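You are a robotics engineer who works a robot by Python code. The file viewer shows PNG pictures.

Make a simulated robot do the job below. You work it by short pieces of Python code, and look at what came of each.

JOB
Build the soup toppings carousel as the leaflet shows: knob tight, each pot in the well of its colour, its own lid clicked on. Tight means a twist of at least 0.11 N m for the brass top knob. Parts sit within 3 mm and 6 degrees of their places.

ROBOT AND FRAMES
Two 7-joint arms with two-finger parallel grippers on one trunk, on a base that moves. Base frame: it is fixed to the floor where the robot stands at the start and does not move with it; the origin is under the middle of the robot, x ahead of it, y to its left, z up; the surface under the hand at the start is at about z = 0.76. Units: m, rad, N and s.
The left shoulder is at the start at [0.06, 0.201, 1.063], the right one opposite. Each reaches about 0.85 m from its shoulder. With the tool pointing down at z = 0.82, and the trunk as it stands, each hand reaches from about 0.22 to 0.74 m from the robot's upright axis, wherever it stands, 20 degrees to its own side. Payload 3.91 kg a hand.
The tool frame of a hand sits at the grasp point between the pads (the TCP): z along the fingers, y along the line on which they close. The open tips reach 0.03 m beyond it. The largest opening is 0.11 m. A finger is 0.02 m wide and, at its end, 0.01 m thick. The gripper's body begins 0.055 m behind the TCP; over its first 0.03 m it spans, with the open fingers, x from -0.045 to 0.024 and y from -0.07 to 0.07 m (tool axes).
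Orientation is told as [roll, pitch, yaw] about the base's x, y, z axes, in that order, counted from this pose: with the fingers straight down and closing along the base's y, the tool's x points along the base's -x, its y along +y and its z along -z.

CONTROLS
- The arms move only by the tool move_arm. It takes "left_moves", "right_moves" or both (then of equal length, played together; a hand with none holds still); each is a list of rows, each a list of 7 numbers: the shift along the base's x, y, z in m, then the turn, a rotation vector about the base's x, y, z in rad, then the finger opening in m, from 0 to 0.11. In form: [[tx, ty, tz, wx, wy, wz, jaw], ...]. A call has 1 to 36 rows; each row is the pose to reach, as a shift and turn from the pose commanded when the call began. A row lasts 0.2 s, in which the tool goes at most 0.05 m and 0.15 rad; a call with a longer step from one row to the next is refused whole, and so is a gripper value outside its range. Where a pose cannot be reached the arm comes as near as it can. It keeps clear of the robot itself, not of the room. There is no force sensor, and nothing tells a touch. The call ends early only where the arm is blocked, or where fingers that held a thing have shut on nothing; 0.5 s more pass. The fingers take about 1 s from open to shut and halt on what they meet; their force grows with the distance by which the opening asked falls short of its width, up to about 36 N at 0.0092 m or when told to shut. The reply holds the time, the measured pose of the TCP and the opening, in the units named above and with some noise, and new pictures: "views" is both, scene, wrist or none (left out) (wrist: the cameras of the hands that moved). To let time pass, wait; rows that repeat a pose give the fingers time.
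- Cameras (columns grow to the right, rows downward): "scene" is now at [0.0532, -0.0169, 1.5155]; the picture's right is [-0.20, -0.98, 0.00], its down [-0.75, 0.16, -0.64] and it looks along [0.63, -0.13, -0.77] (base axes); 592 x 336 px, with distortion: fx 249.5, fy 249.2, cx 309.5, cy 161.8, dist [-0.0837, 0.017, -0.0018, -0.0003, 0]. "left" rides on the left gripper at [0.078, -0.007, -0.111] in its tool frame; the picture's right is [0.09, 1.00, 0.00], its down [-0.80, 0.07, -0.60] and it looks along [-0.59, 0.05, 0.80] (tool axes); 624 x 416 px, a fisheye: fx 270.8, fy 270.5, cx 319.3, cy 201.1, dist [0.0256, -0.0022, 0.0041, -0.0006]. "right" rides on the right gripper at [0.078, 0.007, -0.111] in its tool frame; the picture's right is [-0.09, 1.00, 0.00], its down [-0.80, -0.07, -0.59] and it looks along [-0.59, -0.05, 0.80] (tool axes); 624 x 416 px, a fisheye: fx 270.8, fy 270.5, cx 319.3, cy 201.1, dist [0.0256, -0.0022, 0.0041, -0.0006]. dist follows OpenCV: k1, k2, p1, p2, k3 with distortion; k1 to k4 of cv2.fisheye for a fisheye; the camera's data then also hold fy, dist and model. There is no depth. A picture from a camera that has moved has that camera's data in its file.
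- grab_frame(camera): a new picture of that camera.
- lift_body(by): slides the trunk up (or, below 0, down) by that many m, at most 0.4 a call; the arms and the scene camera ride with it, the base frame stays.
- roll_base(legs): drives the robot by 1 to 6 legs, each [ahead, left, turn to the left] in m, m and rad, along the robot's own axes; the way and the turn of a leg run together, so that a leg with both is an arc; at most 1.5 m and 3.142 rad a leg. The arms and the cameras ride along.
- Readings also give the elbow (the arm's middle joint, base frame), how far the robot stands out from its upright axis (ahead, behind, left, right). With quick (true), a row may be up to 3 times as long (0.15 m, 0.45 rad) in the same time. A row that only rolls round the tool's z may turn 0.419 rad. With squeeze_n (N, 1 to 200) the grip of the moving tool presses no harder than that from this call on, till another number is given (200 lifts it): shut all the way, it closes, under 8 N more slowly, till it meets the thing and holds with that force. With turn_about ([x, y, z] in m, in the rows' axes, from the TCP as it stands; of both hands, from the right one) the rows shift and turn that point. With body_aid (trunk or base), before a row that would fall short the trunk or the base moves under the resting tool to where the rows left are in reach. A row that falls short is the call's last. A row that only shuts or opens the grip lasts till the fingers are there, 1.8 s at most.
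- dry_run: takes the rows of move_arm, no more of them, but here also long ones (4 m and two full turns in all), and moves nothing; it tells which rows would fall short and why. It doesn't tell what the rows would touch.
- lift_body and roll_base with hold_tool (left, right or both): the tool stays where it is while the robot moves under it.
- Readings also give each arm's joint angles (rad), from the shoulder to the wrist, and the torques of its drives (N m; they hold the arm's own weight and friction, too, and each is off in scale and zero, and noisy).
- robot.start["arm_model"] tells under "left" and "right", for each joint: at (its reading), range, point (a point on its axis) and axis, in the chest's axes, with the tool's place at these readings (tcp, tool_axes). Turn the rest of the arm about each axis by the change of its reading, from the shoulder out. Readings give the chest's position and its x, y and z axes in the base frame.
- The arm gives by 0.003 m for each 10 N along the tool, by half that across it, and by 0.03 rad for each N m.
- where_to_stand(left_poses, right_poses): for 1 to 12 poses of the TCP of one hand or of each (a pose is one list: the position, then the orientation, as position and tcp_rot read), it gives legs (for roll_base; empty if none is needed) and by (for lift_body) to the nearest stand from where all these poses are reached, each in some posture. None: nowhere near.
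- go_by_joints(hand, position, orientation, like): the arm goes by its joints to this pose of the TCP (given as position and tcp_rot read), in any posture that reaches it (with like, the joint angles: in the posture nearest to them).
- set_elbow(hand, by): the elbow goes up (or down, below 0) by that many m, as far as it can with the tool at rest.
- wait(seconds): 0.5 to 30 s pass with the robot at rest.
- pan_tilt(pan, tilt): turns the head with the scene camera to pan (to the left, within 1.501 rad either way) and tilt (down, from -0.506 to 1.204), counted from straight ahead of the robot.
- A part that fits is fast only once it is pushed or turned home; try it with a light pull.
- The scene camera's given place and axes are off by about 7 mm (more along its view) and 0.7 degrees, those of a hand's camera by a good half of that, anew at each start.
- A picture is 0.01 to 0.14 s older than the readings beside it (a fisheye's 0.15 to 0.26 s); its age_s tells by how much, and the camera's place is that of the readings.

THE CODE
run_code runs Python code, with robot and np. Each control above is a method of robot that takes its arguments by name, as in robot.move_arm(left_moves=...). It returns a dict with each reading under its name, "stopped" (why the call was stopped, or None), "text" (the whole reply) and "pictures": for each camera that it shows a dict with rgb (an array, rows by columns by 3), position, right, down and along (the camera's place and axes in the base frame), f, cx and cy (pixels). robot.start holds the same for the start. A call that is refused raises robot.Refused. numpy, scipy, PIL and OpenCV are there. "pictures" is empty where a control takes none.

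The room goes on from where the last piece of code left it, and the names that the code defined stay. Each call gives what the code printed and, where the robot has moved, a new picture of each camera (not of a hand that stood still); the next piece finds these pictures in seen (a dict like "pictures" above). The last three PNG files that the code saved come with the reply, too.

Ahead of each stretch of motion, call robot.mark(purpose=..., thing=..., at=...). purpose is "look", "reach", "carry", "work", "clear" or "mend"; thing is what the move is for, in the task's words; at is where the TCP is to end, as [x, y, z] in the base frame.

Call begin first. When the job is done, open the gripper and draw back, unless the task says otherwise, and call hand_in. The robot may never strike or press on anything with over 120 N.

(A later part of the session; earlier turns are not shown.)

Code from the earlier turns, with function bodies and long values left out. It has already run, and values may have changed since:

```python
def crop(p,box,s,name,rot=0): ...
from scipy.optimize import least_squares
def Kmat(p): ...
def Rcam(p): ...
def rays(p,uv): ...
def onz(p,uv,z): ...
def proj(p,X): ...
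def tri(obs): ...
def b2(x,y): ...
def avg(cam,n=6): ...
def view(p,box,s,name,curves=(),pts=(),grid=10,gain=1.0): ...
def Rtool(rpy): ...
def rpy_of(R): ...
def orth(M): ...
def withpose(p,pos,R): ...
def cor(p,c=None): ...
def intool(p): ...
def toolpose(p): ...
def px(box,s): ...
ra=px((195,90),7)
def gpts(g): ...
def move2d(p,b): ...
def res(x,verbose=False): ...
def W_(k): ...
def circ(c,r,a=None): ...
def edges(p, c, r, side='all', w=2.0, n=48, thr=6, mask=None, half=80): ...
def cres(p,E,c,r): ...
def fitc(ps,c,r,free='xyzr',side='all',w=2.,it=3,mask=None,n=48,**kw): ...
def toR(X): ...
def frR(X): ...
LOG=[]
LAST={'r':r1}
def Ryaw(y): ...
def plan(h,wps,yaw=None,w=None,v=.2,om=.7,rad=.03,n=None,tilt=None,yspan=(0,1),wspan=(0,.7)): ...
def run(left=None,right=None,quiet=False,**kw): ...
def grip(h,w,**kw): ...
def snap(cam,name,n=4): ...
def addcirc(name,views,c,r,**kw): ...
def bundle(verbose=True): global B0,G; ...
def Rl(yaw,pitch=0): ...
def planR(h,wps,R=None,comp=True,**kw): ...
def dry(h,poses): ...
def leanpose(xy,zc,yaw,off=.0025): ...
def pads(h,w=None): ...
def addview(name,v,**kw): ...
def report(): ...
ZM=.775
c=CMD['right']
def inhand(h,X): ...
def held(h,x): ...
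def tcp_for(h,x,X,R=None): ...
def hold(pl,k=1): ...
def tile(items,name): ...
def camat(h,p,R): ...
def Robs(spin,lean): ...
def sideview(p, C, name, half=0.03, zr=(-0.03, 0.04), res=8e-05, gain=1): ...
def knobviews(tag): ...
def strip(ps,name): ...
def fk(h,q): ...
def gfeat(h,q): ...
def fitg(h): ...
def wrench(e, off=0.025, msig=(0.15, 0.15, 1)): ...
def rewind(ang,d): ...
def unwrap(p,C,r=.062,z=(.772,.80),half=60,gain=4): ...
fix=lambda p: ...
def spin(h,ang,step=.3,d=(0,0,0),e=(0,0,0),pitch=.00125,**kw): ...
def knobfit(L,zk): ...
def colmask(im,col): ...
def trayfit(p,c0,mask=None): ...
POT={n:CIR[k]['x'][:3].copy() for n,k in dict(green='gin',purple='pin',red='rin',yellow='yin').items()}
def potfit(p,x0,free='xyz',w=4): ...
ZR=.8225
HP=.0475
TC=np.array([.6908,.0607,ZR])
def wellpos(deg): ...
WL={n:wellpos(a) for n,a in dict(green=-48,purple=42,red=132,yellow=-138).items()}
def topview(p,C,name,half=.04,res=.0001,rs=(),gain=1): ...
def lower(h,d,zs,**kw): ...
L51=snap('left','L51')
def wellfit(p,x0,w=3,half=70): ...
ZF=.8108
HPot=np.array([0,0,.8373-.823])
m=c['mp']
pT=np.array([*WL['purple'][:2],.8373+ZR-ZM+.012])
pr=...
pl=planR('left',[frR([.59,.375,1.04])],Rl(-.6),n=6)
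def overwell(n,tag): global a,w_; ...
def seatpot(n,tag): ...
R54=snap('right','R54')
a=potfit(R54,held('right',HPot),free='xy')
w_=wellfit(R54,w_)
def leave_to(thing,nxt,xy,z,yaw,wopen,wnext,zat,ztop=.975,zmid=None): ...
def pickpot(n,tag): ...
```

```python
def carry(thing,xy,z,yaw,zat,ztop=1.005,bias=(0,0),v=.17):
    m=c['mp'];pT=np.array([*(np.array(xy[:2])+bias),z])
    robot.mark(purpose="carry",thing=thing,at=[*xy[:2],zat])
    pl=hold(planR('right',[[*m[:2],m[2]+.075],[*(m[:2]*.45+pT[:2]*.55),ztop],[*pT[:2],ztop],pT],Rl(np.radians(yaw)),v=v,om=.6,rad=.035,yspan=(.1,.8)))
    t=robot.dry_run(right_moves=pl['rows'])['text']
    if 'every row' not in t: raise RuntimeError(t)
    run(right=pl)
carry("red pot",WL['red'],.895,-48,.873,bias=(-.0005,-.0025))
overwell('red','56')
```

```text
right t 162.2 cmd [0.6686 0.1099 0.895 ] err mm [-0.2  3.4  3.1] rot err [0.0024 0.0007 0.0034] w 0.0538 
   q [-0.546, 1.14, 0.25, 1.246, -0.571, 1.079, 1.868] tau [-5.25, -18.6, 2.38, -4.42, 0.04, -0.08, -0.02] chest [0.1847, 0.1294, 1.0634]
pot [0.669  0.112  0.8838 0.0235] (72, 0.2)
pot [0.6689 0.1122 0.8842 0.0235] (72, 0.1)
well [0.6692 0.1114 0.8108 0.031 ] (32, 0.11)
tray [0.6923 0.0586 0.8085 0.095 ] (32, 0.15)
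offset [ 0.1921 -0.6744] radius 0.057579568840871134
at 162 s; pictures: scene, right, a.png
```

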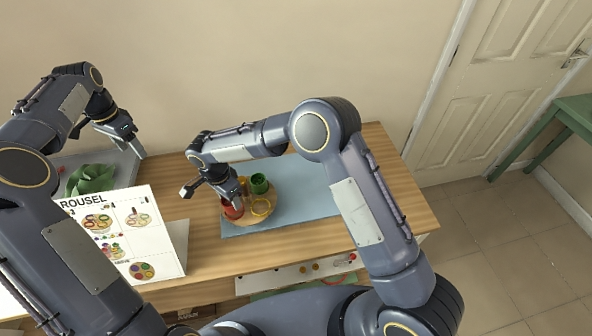

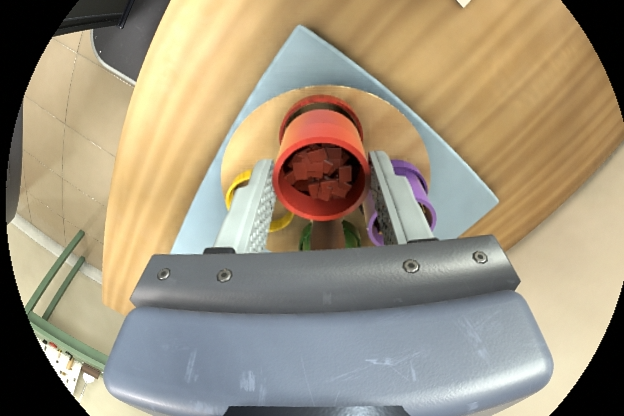

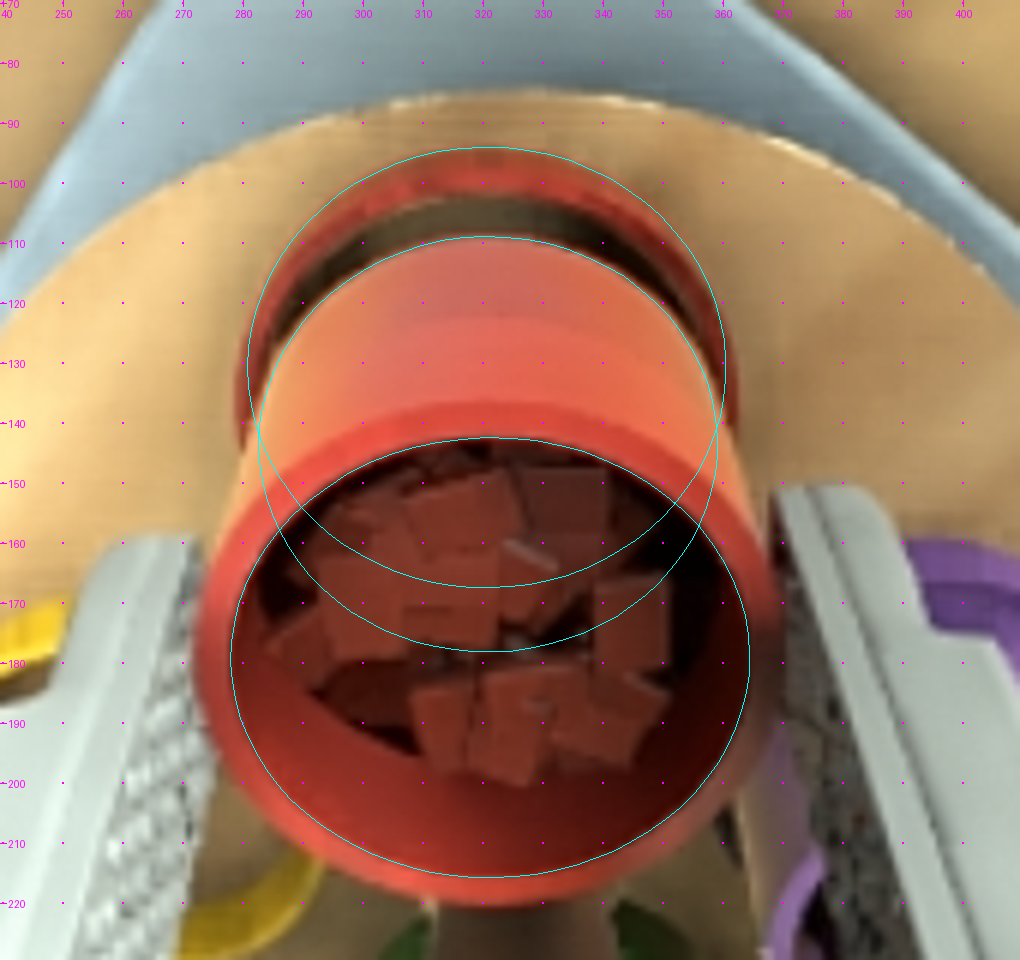

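```python
def seat2(tag):
    global a,w_
    d=(w_-a)[:2]; h0=a[2]-HP-ZR+.006
    f=lower('right',d,-h0*np.array([.12,.35,.6,.83,1]))
    if f[2]<-4: print('contact'); return False
    f=lower('right',-f[:2]*.0002,(-.004,-.0062))
    print('pot top',held('right',HPot))
    R=snap('right','R'+tag);a=potfit(R,held('right',HPot),free='xy');w_=wellfit(R,w_)
    view(R,(240,70,410,250),5,'b.png',curves=[circ(a,.0235),circ([*a[:2],ZF],.031)]);return True
seat2('57');INW={'green':np.array([.7137,.008]),'purple':np.array([.7424,.082]),'red':a[:2].copy()}
```

```text
right z 0.8771 cmd 0.8752 force [ 2.  -3.3 -1.2]
right z 0.8742 cmd 0.869 force [ 3.6 -1.  -8.9]
pot top [0.6672 0.113  0.8599]
pot [0.6679 0.1118 0.8599 0.0235] (72, 0.1)
well [0.6678 0.112  0.8108 0.031 ] (34, 0.1)
at 164 s; pictures: scene, right, b.png
```

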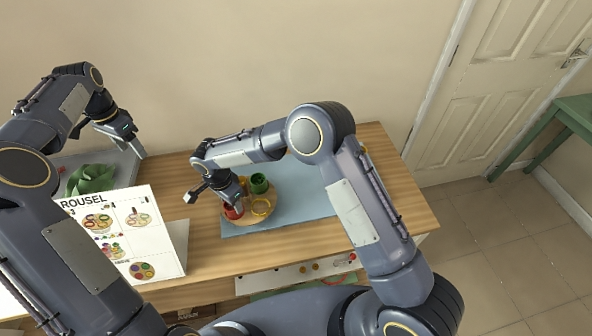

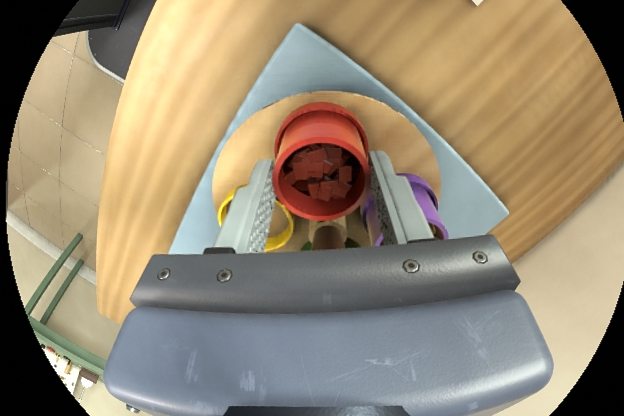

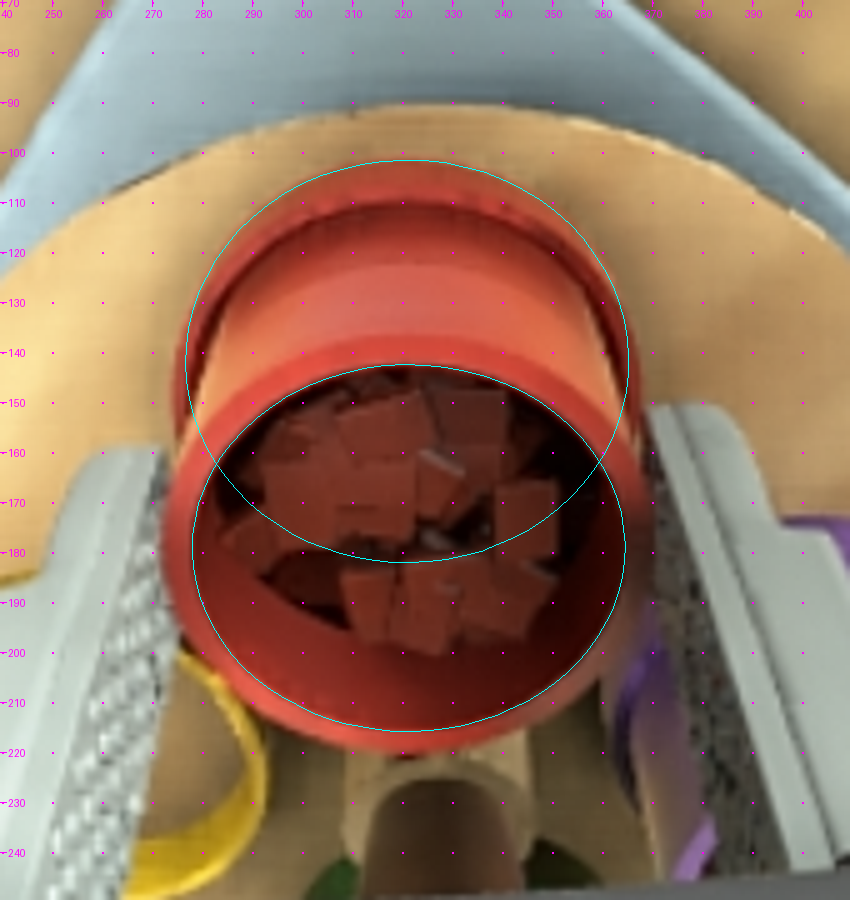

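```python
leave_to("red pot","yellow pot",POT['yellow'],.868,0,.068,.074,.837)
pickpot('yellow','58')
L58=snap('left','L58')
cv=[]
for n,xy in INW.items():
    x=fitc([L58],[*xy,.859],.0235,free='z',w=2);print(n,x,fitc.q);cv.append(circ([*xy,.859],.0235))
view(L58,(80,65,200,205),7,'a.png',curves=cv)
```

```text
open 0.0673
right t 170.0 cmd [ 0.6714 -0.387   0.8662] err mm [-1.5  1.   0.3] rot err [ 0.003   0.0005 -0.0016] w 0.0727 
   q [0.37, 1.049, 0.363, 0.941, -0.71, 1.203, 0.079] tau [-6.3, -19.19, 2.47, -4.2, 0.07, 0.04, -0.05] chest [0.1846, 0.1275, 1.0639]
pot [ 0.6683 -0.3836  0.8235  0.0235] (72, 0.1)
pot [ 0.6684 -0.3837  0.8233  0.0235] (72, 0.1)
right t 173.0 cmd [ 0.6698 -0.3846  0.8365] err mm [-0.   1.8  1.8] rot err [ 0.0035  0.001  -0.0004] w 0.0534 
   q [0.377, 1.091, 0.346, 0.955, -0.719, 1.147, 0.093] tau [-5.32, -18.69, 2.32, -3.67, -0.09, 0.03, -0.05] chest [0.1845, 0.1276, 1.0639]
(array([-0.5, -0.6, -2. ]), array([ 0.06, -0.02,  0.04]))
green [0.7137 0.008  0.8596 0.0235] (48, 0.15)
purple [0.7424 0.082  0.8623 0.0235] (33, 0.38)
red [0.6679 0.1118 0.8588 0.0235] (48, 0.3)
at 173 s; pictures: scene, right, c.png, a.png
```

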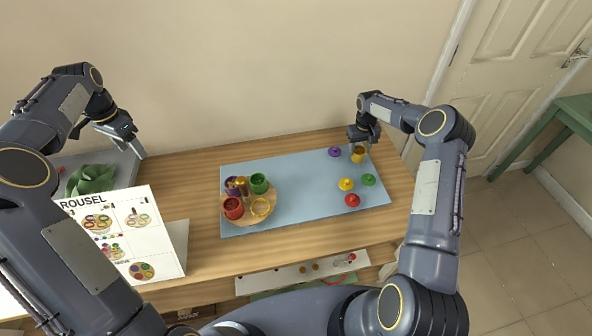

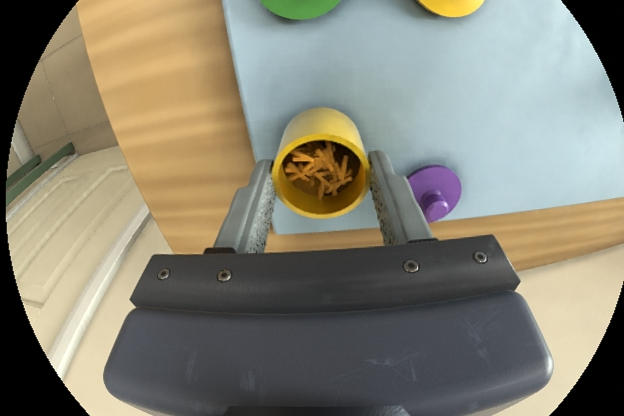

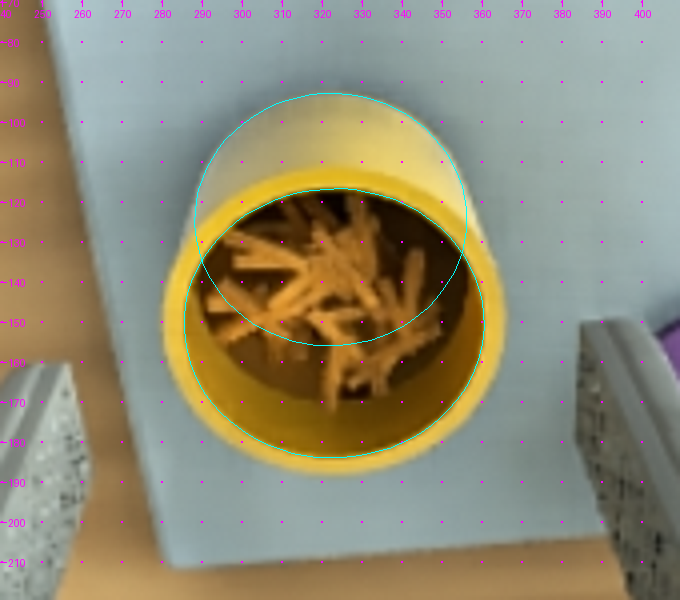

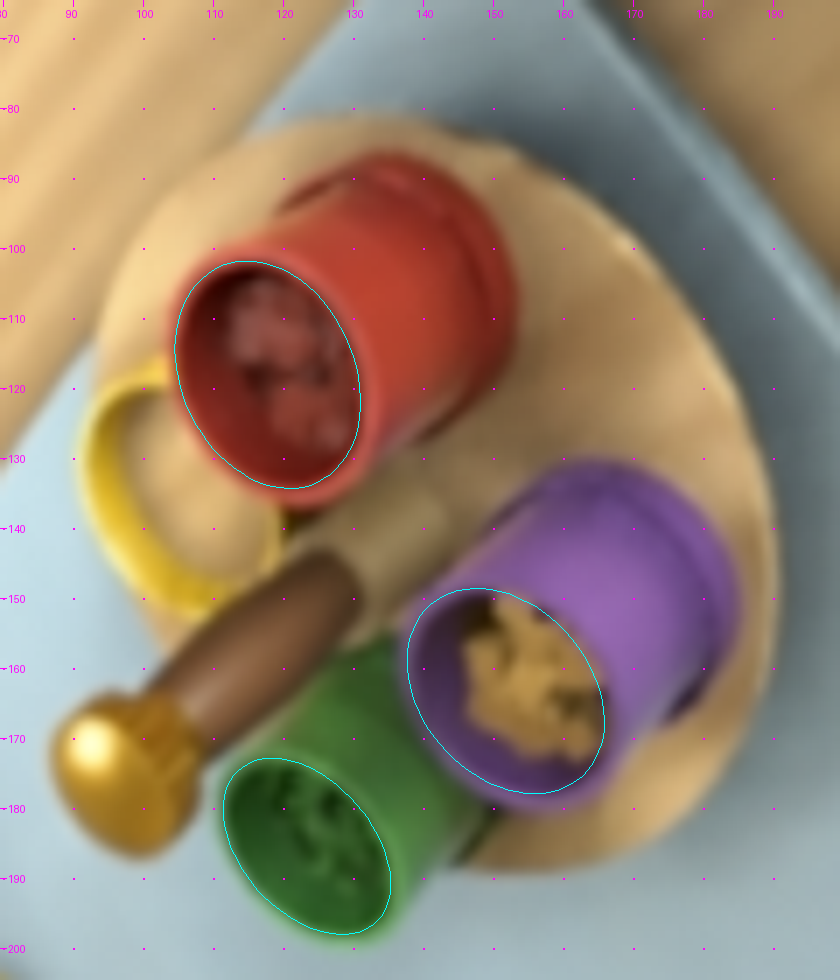

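```python
carry("yellow pot",WL['yellow'],.895,35,.873,ztop=.95,bias=(.0005,-.002))
overwell('yellow','59')
```

```text
right t 177.6 cmd [0.6391 0.034  0.8932] err mm [-1.   2.2  2. ] rot err [ 0.0005  0.003  -0.0001] w 0.0534 
   q [-0.267, 1.03, 0.468, 1.494, -0.817, 1.068, 0.504] tau [-5.31, -17.08, 3.76, -3.39, 0.06, -0.07, -0.04] chest [0.1832, 0.1294, 1.0631]
pot [0.6379 0.0363 0.8809 0.0235] (72, 0.1)
pot [0.638  0.0363 0.8808 0.0235] (72, 0.1)
well [0.6409 0.0381 0.8108 0.031 ] (29, 0.5)
tray [0.6913 0.0588 0.8099 0.095 ] (32, 0.28)
offset [2.9944 1.7276] radius 0.054439300953762024
at 178 s; pictures: scene, right, a.png
```

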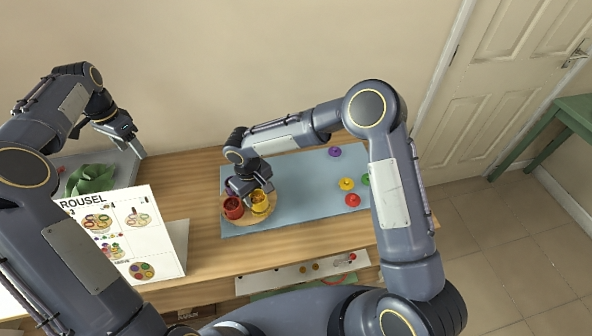

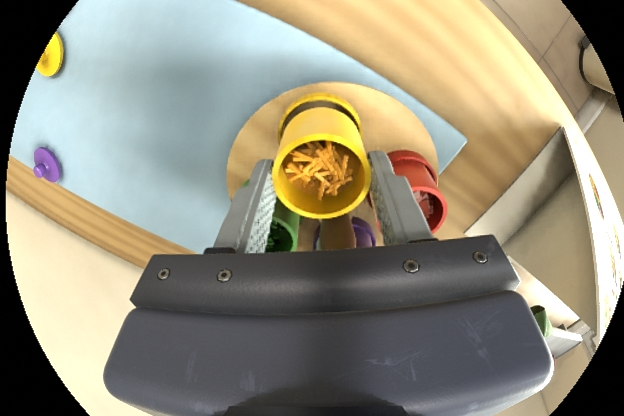

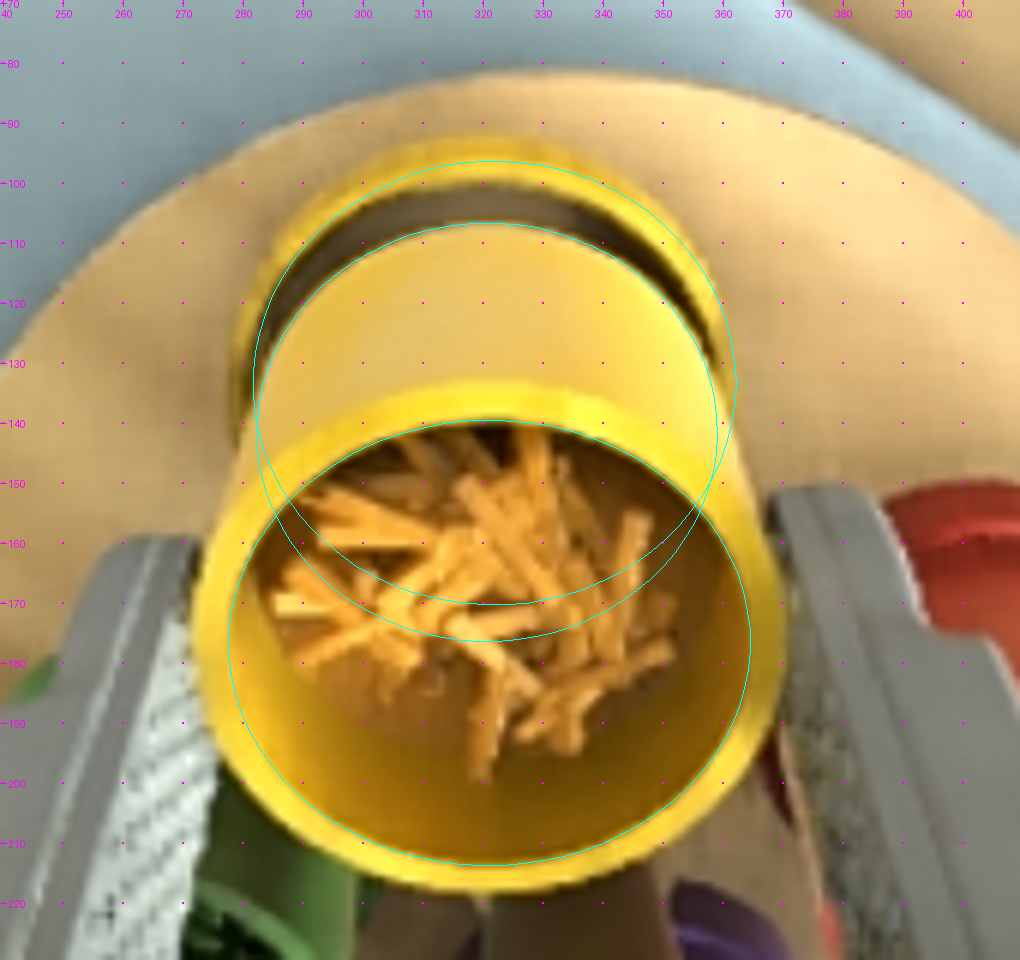

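```python
R59=W_('R59');w_=wellfit(R59,a,w=1.3);x=fitc([R59],[*a[:2],.8228],.0285,free='xy',side='near',half=60,w=2,n=72);print(x,fitc.q,(w_-a)[:2]*1e3,(x[:3]-a)[:2]*1e3)
if np.linalg.norm(w_[:2]-x[:2])<.001 and np.linalg.norm((w_-a)[:2])<.002:
    w_[:2]=(w_[:2]+x[:2])/2
    seat2('60');INW['yellow']=a[:2].copy()
# lid geometry
LID={'red':onz(W_('R1'),ra(707,214),.782),'yellow':onz(W_('R1'),ra(749,497),.782),'green':onz(W_('R1'),ra(391,532),.782),'purple':onz(W_('R1'),ra(816,1006),.782)}
for n in LID:
    x=fitc([W_(k) for k in('R1','R2','R17','R47')][::(1 if n!='purple' else 2)],LID[n],.027,side='far',half=100,w=2.5);print(n,x,fitc.q);LID[n]=x[:3]
sideview(W_('R2'),[*LID['yellow'][:2],ZM],'a.png',half=.04,zr=(-.03,.05))
sideview(W_('R54') if 0 else W_('R59'),[*LID['purple'][:2],ZM],'c.png',half=.04,zr=(-.03,.05))
```

```text
well [0.6381 0.0359 0.8108 0.031 ] (35, 0.19)
[0.6378 0.0355 0.8228 0.0285] (36, 0.15) [ 0.1869 -0.4751] [-0.1    -0.8093]
right z 0.8774 cmd 0.8763 force [-0.5 -0.9  0.9]
right z 0.8731 cmd 0.8701 force [ 1.2 -0.1 -4.6]
pot top [0.6379 0.034  0.8588]
pot [0.6378 0.0341 0.8588 0.0235] (71, 0.1)
well [0.6382 0.0348 0.8108 0.031 ] (35, 0.11)
red [ 0.5252 -0.2489  0.7824  0.0271] (92, 0.37)
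yellow [ 0.5908 -0.2691  0.7826  0.0272] (93, 0.2)
green [ 0.566  -0.3506  0.7823  0.0265] (83, 0.27)
purple [ 0.741  -0.3201  0.7823  0.0269] (46, 0.19)
at 180 s; pictures: scene, right, b.png, a.png, c.png
```

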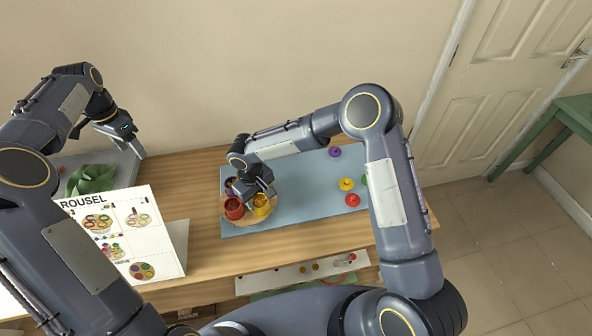

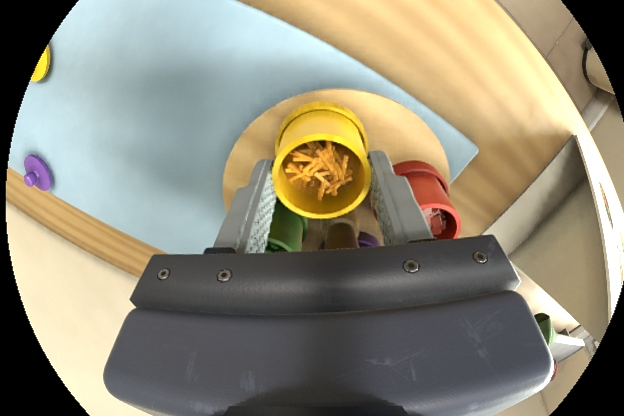

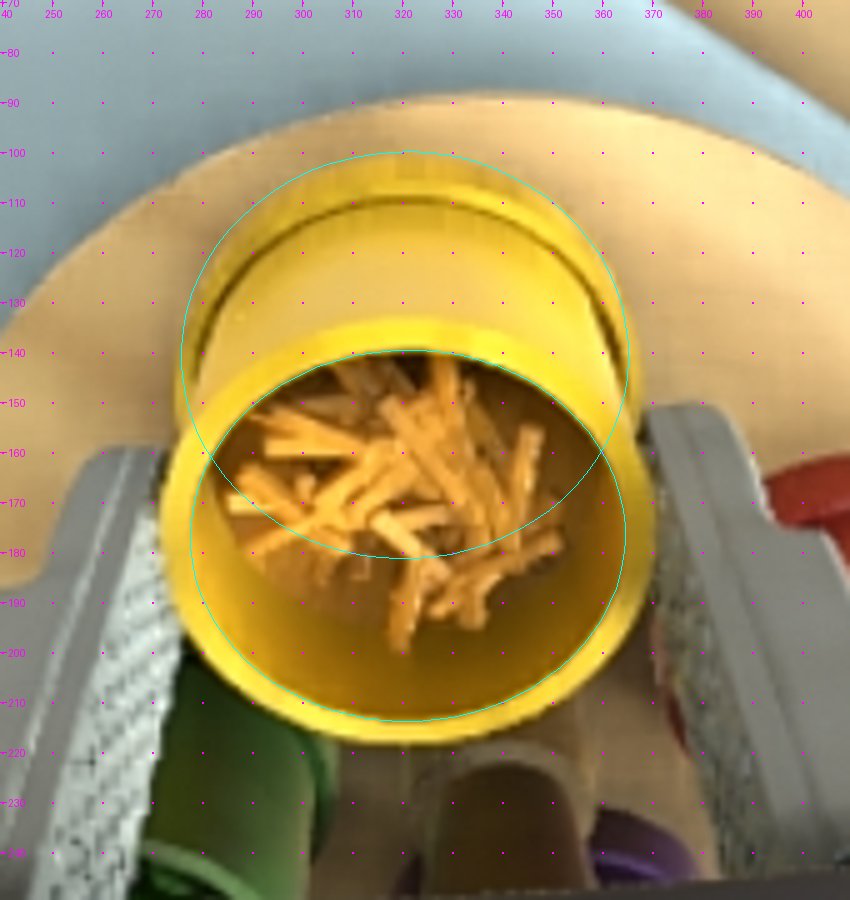

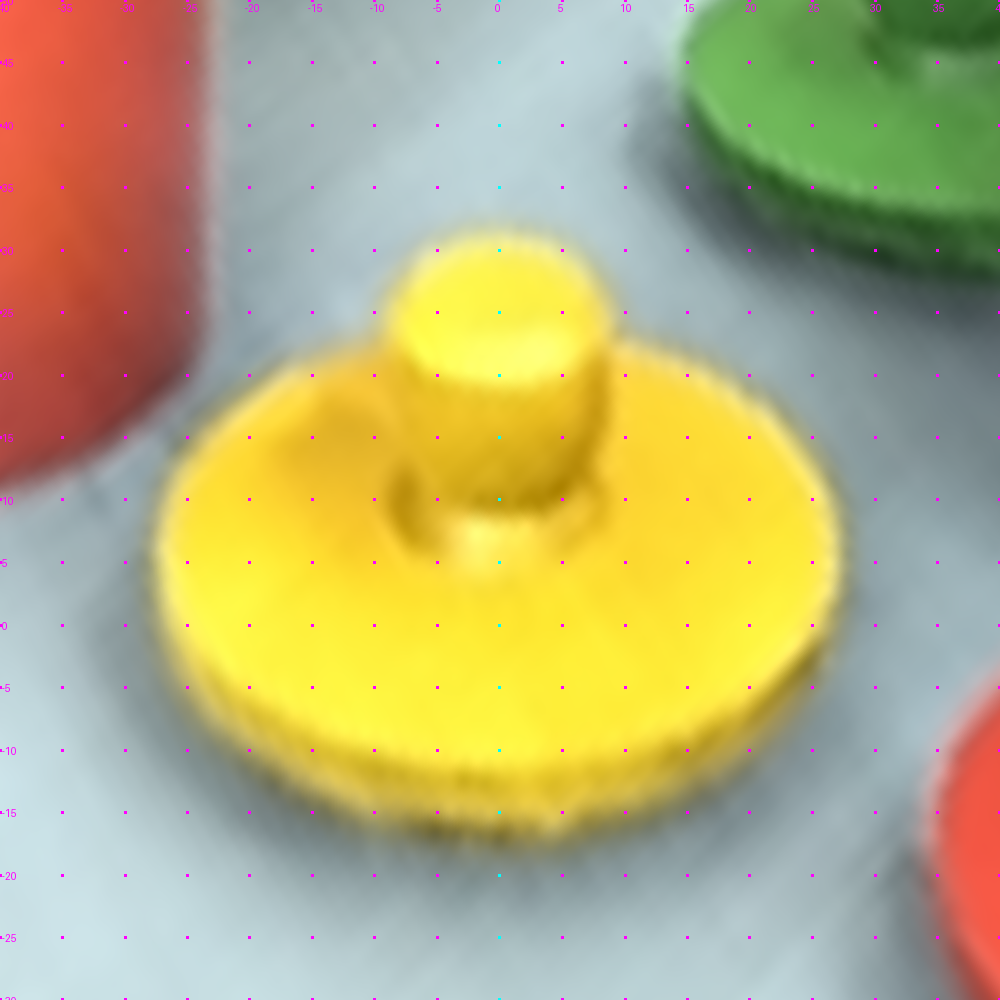

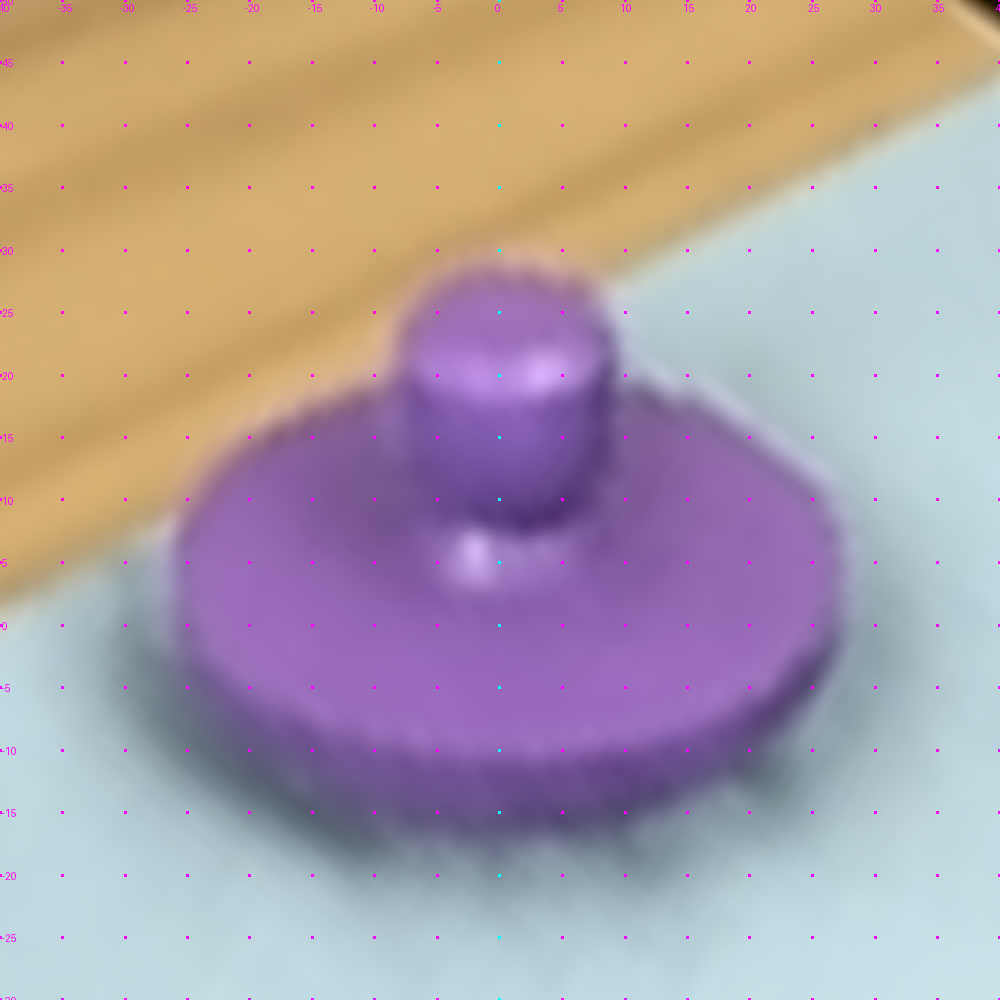

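```python
LID['green'][:2]=fitc([W_('R1'),W_('R17')],LID['green'],.027,free='xy',side='far',half=80)[:2]
ZL=.7823
def lidfit(p,x0,free='xy',w=4,**kw):
    x=fitc([p],x0,.027,free='xy',w=w,n=72,**kw);x=fitc([p],x[:3],.027,free=free,w=1.5,n=72,**kw);print('lid',x,fitc.q);return x[:3]
leave_to("yellow pot","green lid",LID['green'],.845,50,.068,.036,.8135,ztop=.955)
R61=snap('right','R61');b=lidfit(R61,[*LID['green'][:2],ZL-.001]);lidfit(R61,b,'xyz')
view(R61,(260,90,390,210),7,'a.png',curves=[circ([*b[:2],ZL],.027),circ([*b[:2],ZL-.003],.027),circ([*b[:2],.8],.0085)]+pads('right'))
```

```text
open 0.0682
right t 184.0 cmd [ 0.5646 -0.3524  0.8446] err mm [-2.5  2.3  0.4] rot err [-0.0022  0.0022  0.0013] w 0.0369 
   q [0.583, 0.822, 0.463, 1.531, -0.871, 0.949, -0.579] tau [-5.23, -16.63, 3.21, -2.73, -0.04, -0.04, 0.02] chest [0.1847, 0.1273, 1.0631]
lid [ 0.5659 -0.3472  0.7813  0.027 ] (38, 0.31)
lid [ 0.5659 -0.3474  0.7848  0.027 ] (64, 0.11)
at 184 s; pictures: scene, right, a.png
```

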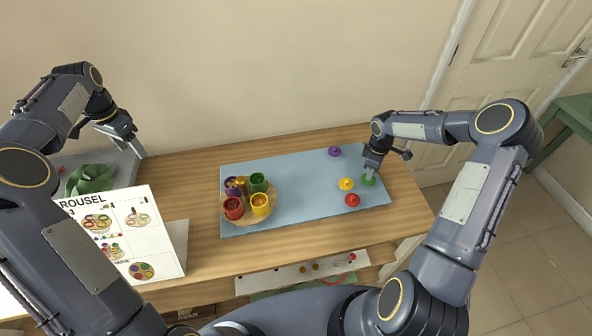

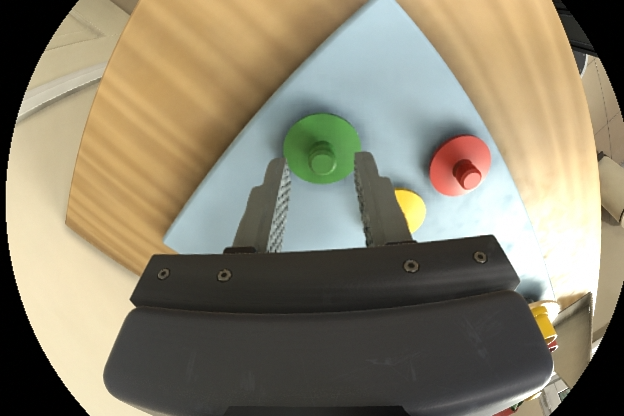

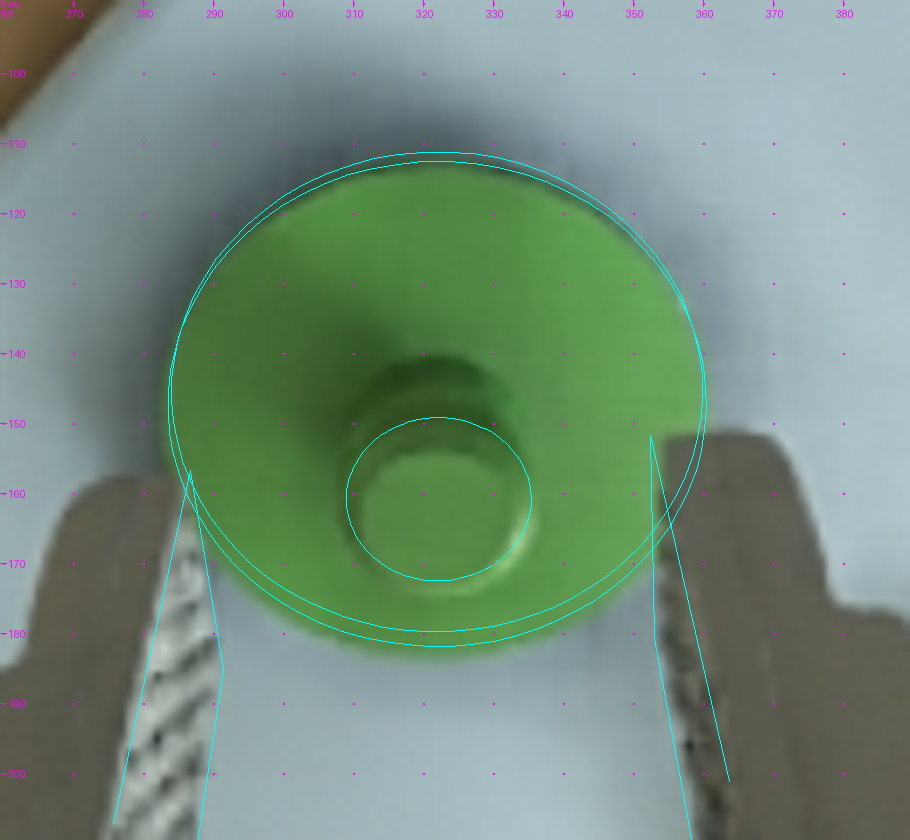

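```python
def lidfit(p,x0,r=.0272,freez=True,w=4,th=.0025,mask=None):
    x=np.array(x0,float)
    for it in range(4):
        ww=w if it<2 else 1.5
        E1=edges(p,x,r,'far',ww,n=72,half=88,mask=mask);E2=edges(p,x-[0,0,th],r,'near',ww,n=72,half=88,mask=mask)
        f=lambda y:np.r_[cres(p,E1,y,r),cres(p,E2,y-[0,0,th],r),(y[2]-x0[2])*(100 if freez else 1e4)]
        s=least_squares(f,x,loss='soft_l1',f_scale=.3,x_scale=.001);x=s.x
    lidfit.q=(len(s.fun),round(float(np.median(abs(s.fun))),2));print('lid',x,lidfit.q);return x
b=lidfit(R61,[.5662,-.347,ZL]);b2=lidfit(R61,[.5662,-.347,ZL],freez=False);b=(b+b2)/2
def picklid(b,tag):
    global HL
    run(right=planR('right',[[*b[:2],b[2]+.032]],n=4,w=.032));print(wrench(LOG[-1])[0])
    run(right=dict(rows=[[0,0,0,0,0,0,0]]*2,dy=0),squeeze_n=30,quiet=True);print(wrench(LOG[-1])[0],LAST['r']['right_width'])
    R=snap('right','R'+tag);x=lidfit(R,[*c['mp'][:2],b[2]],mask=nofinger);HL=inhand('right',x);print('in hand',HL)
    view(R,(260,110,390,230),7,'c.png',curves=[circ(x,.0272),circ(x-[0,0,.0025],.0272)])
nofinger=lambda E:(E[:,1]<150)|((E[:,0]>305)&(E[:,0]<338))|(E[:,0]<274)|(E[:,0]>367)
picklid(b,'62')
```

```text
lid [ 0.5668 -0.3468  0.7828] (69, 0.34)
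lid [ 0.5671 -0.3467  0.7823] (68, 0.32)
right t 185.2 cmd [ 0.5695 -0.349   0.8142] err mm [-2.5  1.1  1.1] rot err [0.0006 0.0072 0.0024] w 0.0322 
   q [0.579, 0.895, 0.452, 1.506, -0.92, 0.918, -0.545] tau [-5.64, -16.78, 3.21, -2.56, -0.09, -0.13, 0.02] chest [0.1848, 0.1272, 1.0634]
[ 0.5  0.  -1.1]
[-0.1  0.1  0.3] 0.0166
lid [ 0.5646 -0.3487  0.7835] (38, 0.15)
in hand [0.0025 0.0001 0.032 ]
at 187 s; pictures: scene, right, c.png
```

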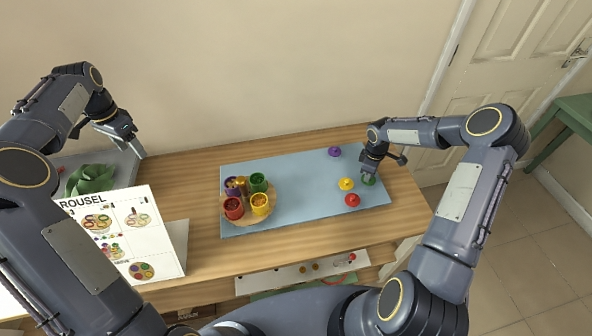

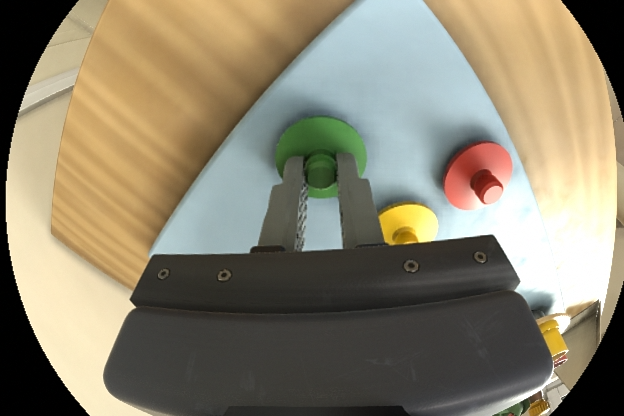

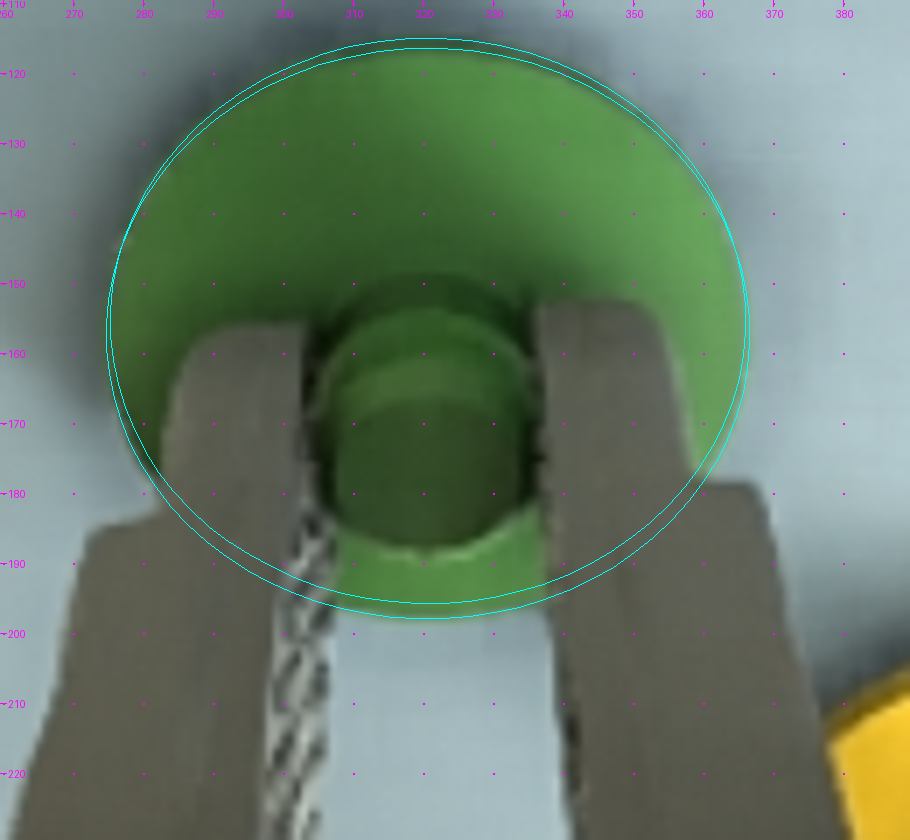

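```python
ZP=.859
def carrylid(n,yaw,ztop,bias=(0,-.001)):
    off=Rl(np.radians(yaw))@HL
    carry(n+" lid",INW[n]-off[:2],ZP+.0075+.014+HL[2],yaw,ZP+.0035+HL[2],ztop=ztop,bias=bias,v=.2)
def overpot(n,tag,w=4):
    global a,w_
    R=snap('right','R'+tag);a=lidfit(R,held('right',HL),mask=nofinger,w=2);print(' in hand',inhand('right',a))
    w_=fitc([R],[*INW[n],ZP],.0235,free='xy',side='near',half=50,w=w,n=96)[:3];print('rim',w_,fitc.q,'offset',(w_-a)[:2]*1e3,'height',a[2]-ZP)
    view(R,(260,80,390,210),8,'a.png',curves=[circ(a,.0272),circ(w_,.0235),circ(w_,.027),circ([*w_[:2],ZF],.031)])
    view(R,(260,80,390,210),8,'b.png',grid=0,gain=1.3)
carrylid('green',85,.945)
overpot('green','63')
```

```text
right t 190.9 cmd [0.7174 0.0076 0.9112] err mm [-1.4  0.7 -0.2] rot err [0.0003 0.0034 0.0028] w 0.0166 
   q [-0.19, 1.183, 0.616, 1.129, -0.916, 1.295, -0.541] tau [-5.96, -17.79, 3.73, -3.51, 0.08, 0.04, -0.02] chest [0.1848, 0.1288, 1.0625]
lid [0.7147 0.0057 0.8797] (38, 0.14)
 in hand [0.003  0.0001 0.0313]
rim [0.7159 0.0073 0.859 ] (39, 0.28) offset [1.1569 1.6016] height 0.020723728450801837
at 191 s; pictures: scene, right, a.png, b.png
```

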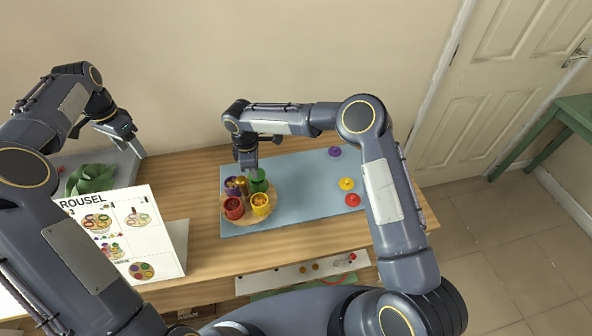

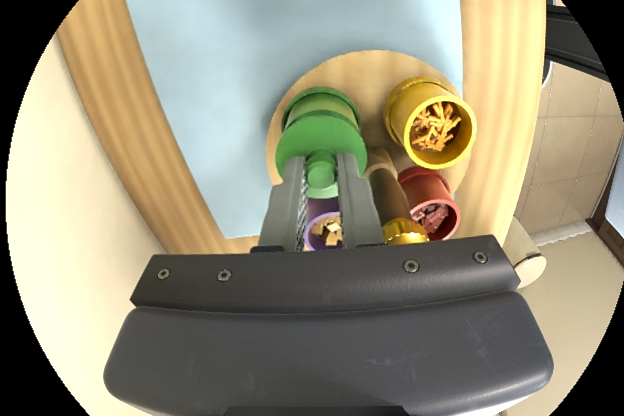

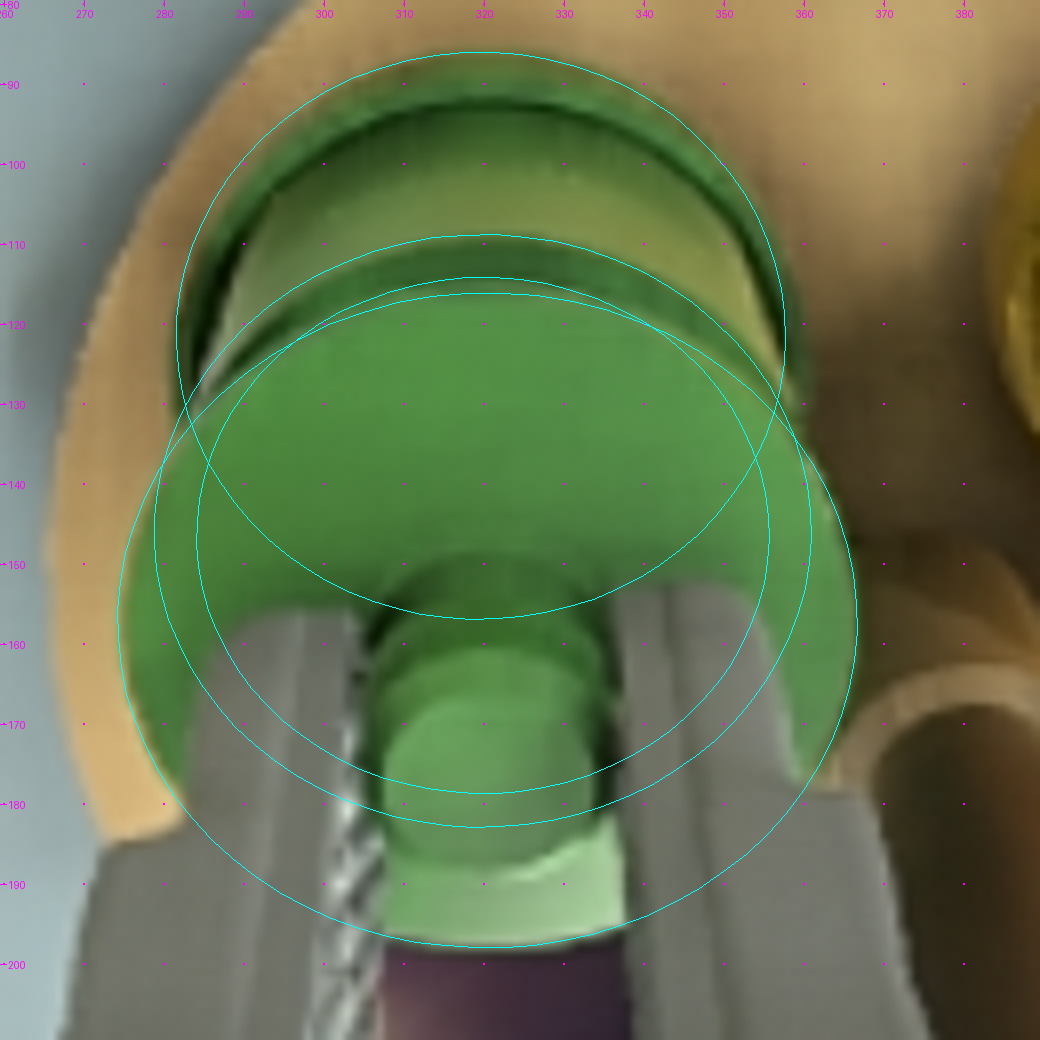

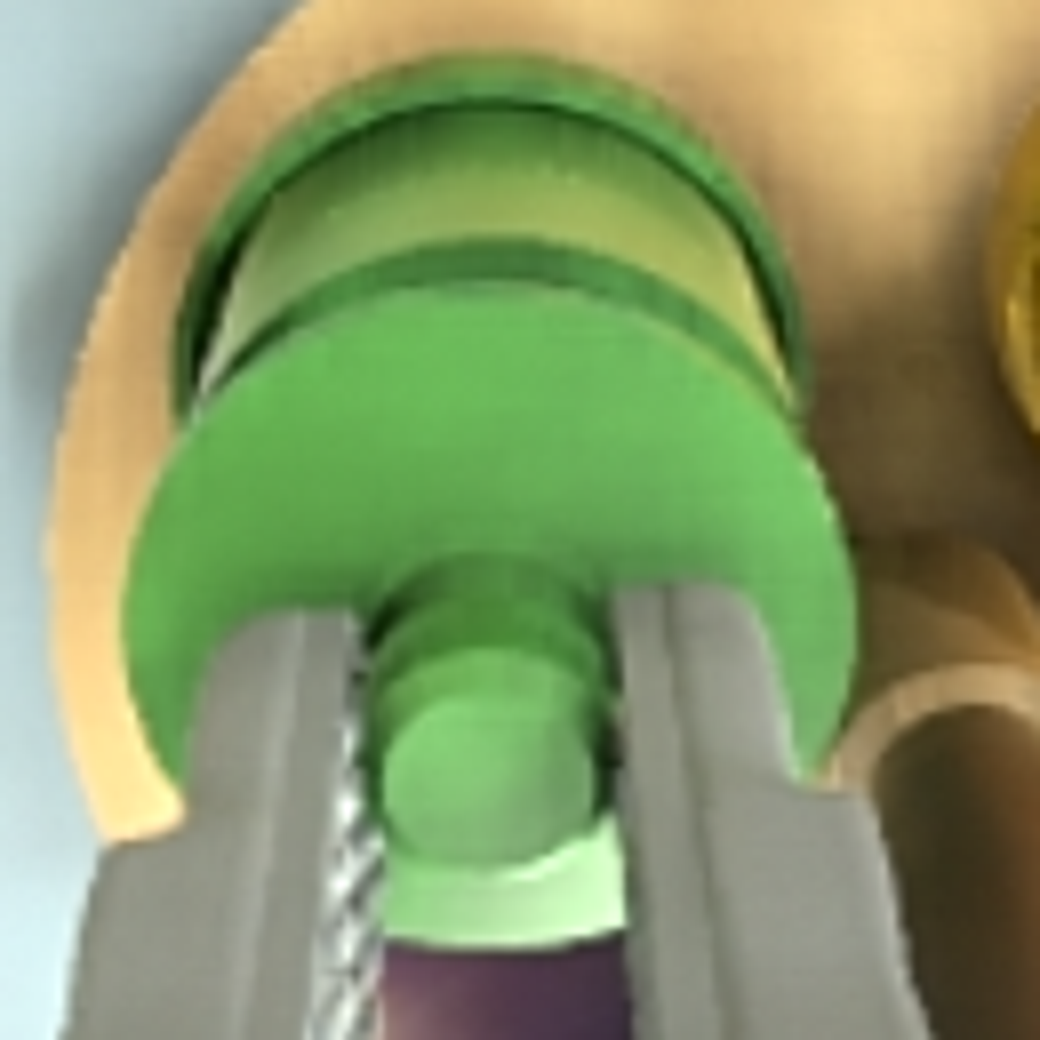

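```python
R63=W_('R63')
x=fitc([R63],w_,.027,free='xy',side='near',half=55,w=1.5,n=96);print(x,fitc.q);y=wellfit(R63,w_,w=1.5)
d=(x[:3]-a)[:2];print(d);HL=inhand('right',a)
h0=a[2]-ZP-.0075-.002
f=lower('right',d,-h0*np.array([.3,.75,1,1]))
def lidlook(n,tag,name):
    R=snap('right','R'+tag);a=lidfit(R,held('right',HL),mask=nofinger,w=2);print(' in hand',inhand('right',a),'pred',held('right',HL))
    y=wellfit(R,a,w=1.8);print(' well-lid',(y-a)*1e3)
    view(R,(260,80,390,210),7,name,curves=[circ(a,.0272),circ([*a[:2],ZF],.031)]);return a,y
a,y=lidlook('green','64','a.png')
if np.linalg.norm((y-a)[:2])<.002:
    f=lower('right',(y-a)[:2]*.4,(-.002,-.005,-.008,-.008))
    a,y=lidlook('green','65','b.png')
```

```text
[0.7151 0.008  0.859  0.027 ] (45, 0.1)
well [0.715  0.0075 0.8108 0.031 ] (36, 0.2)
[0.0004 0.0023]
right z 0.9003 cmd 0.9 force [ 0.2  0.2 -0.7]
lid [0.7158 0.0092 0.8692] (39, 0.1)
 in hand [ 0.0031 -0.      0.0311] pred [0.7157 0.0094 0.869 ]
well [0.7147 0.0093 0.8108 0.031 ] (36, 0.11)
 well-lid [ -1.0826   0.0642 -58.4338]
right z 0.8933 cmd 0.892 force [ 0.6  0.1 -2.7]
lid [0.7158 0.0085 0.8624] (40, 0.25)
 in hand [0.0032 0.0004 0.0309] pred [0.7162 0.0085 0.862 ]
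well [0.7159 0.0085 0.8108 0.031 ] (34, 0.19)
 well-lid [  0.0454   0.028  -51.6143]
at 193 s; pictures: scene, right, a.png, b.png
```

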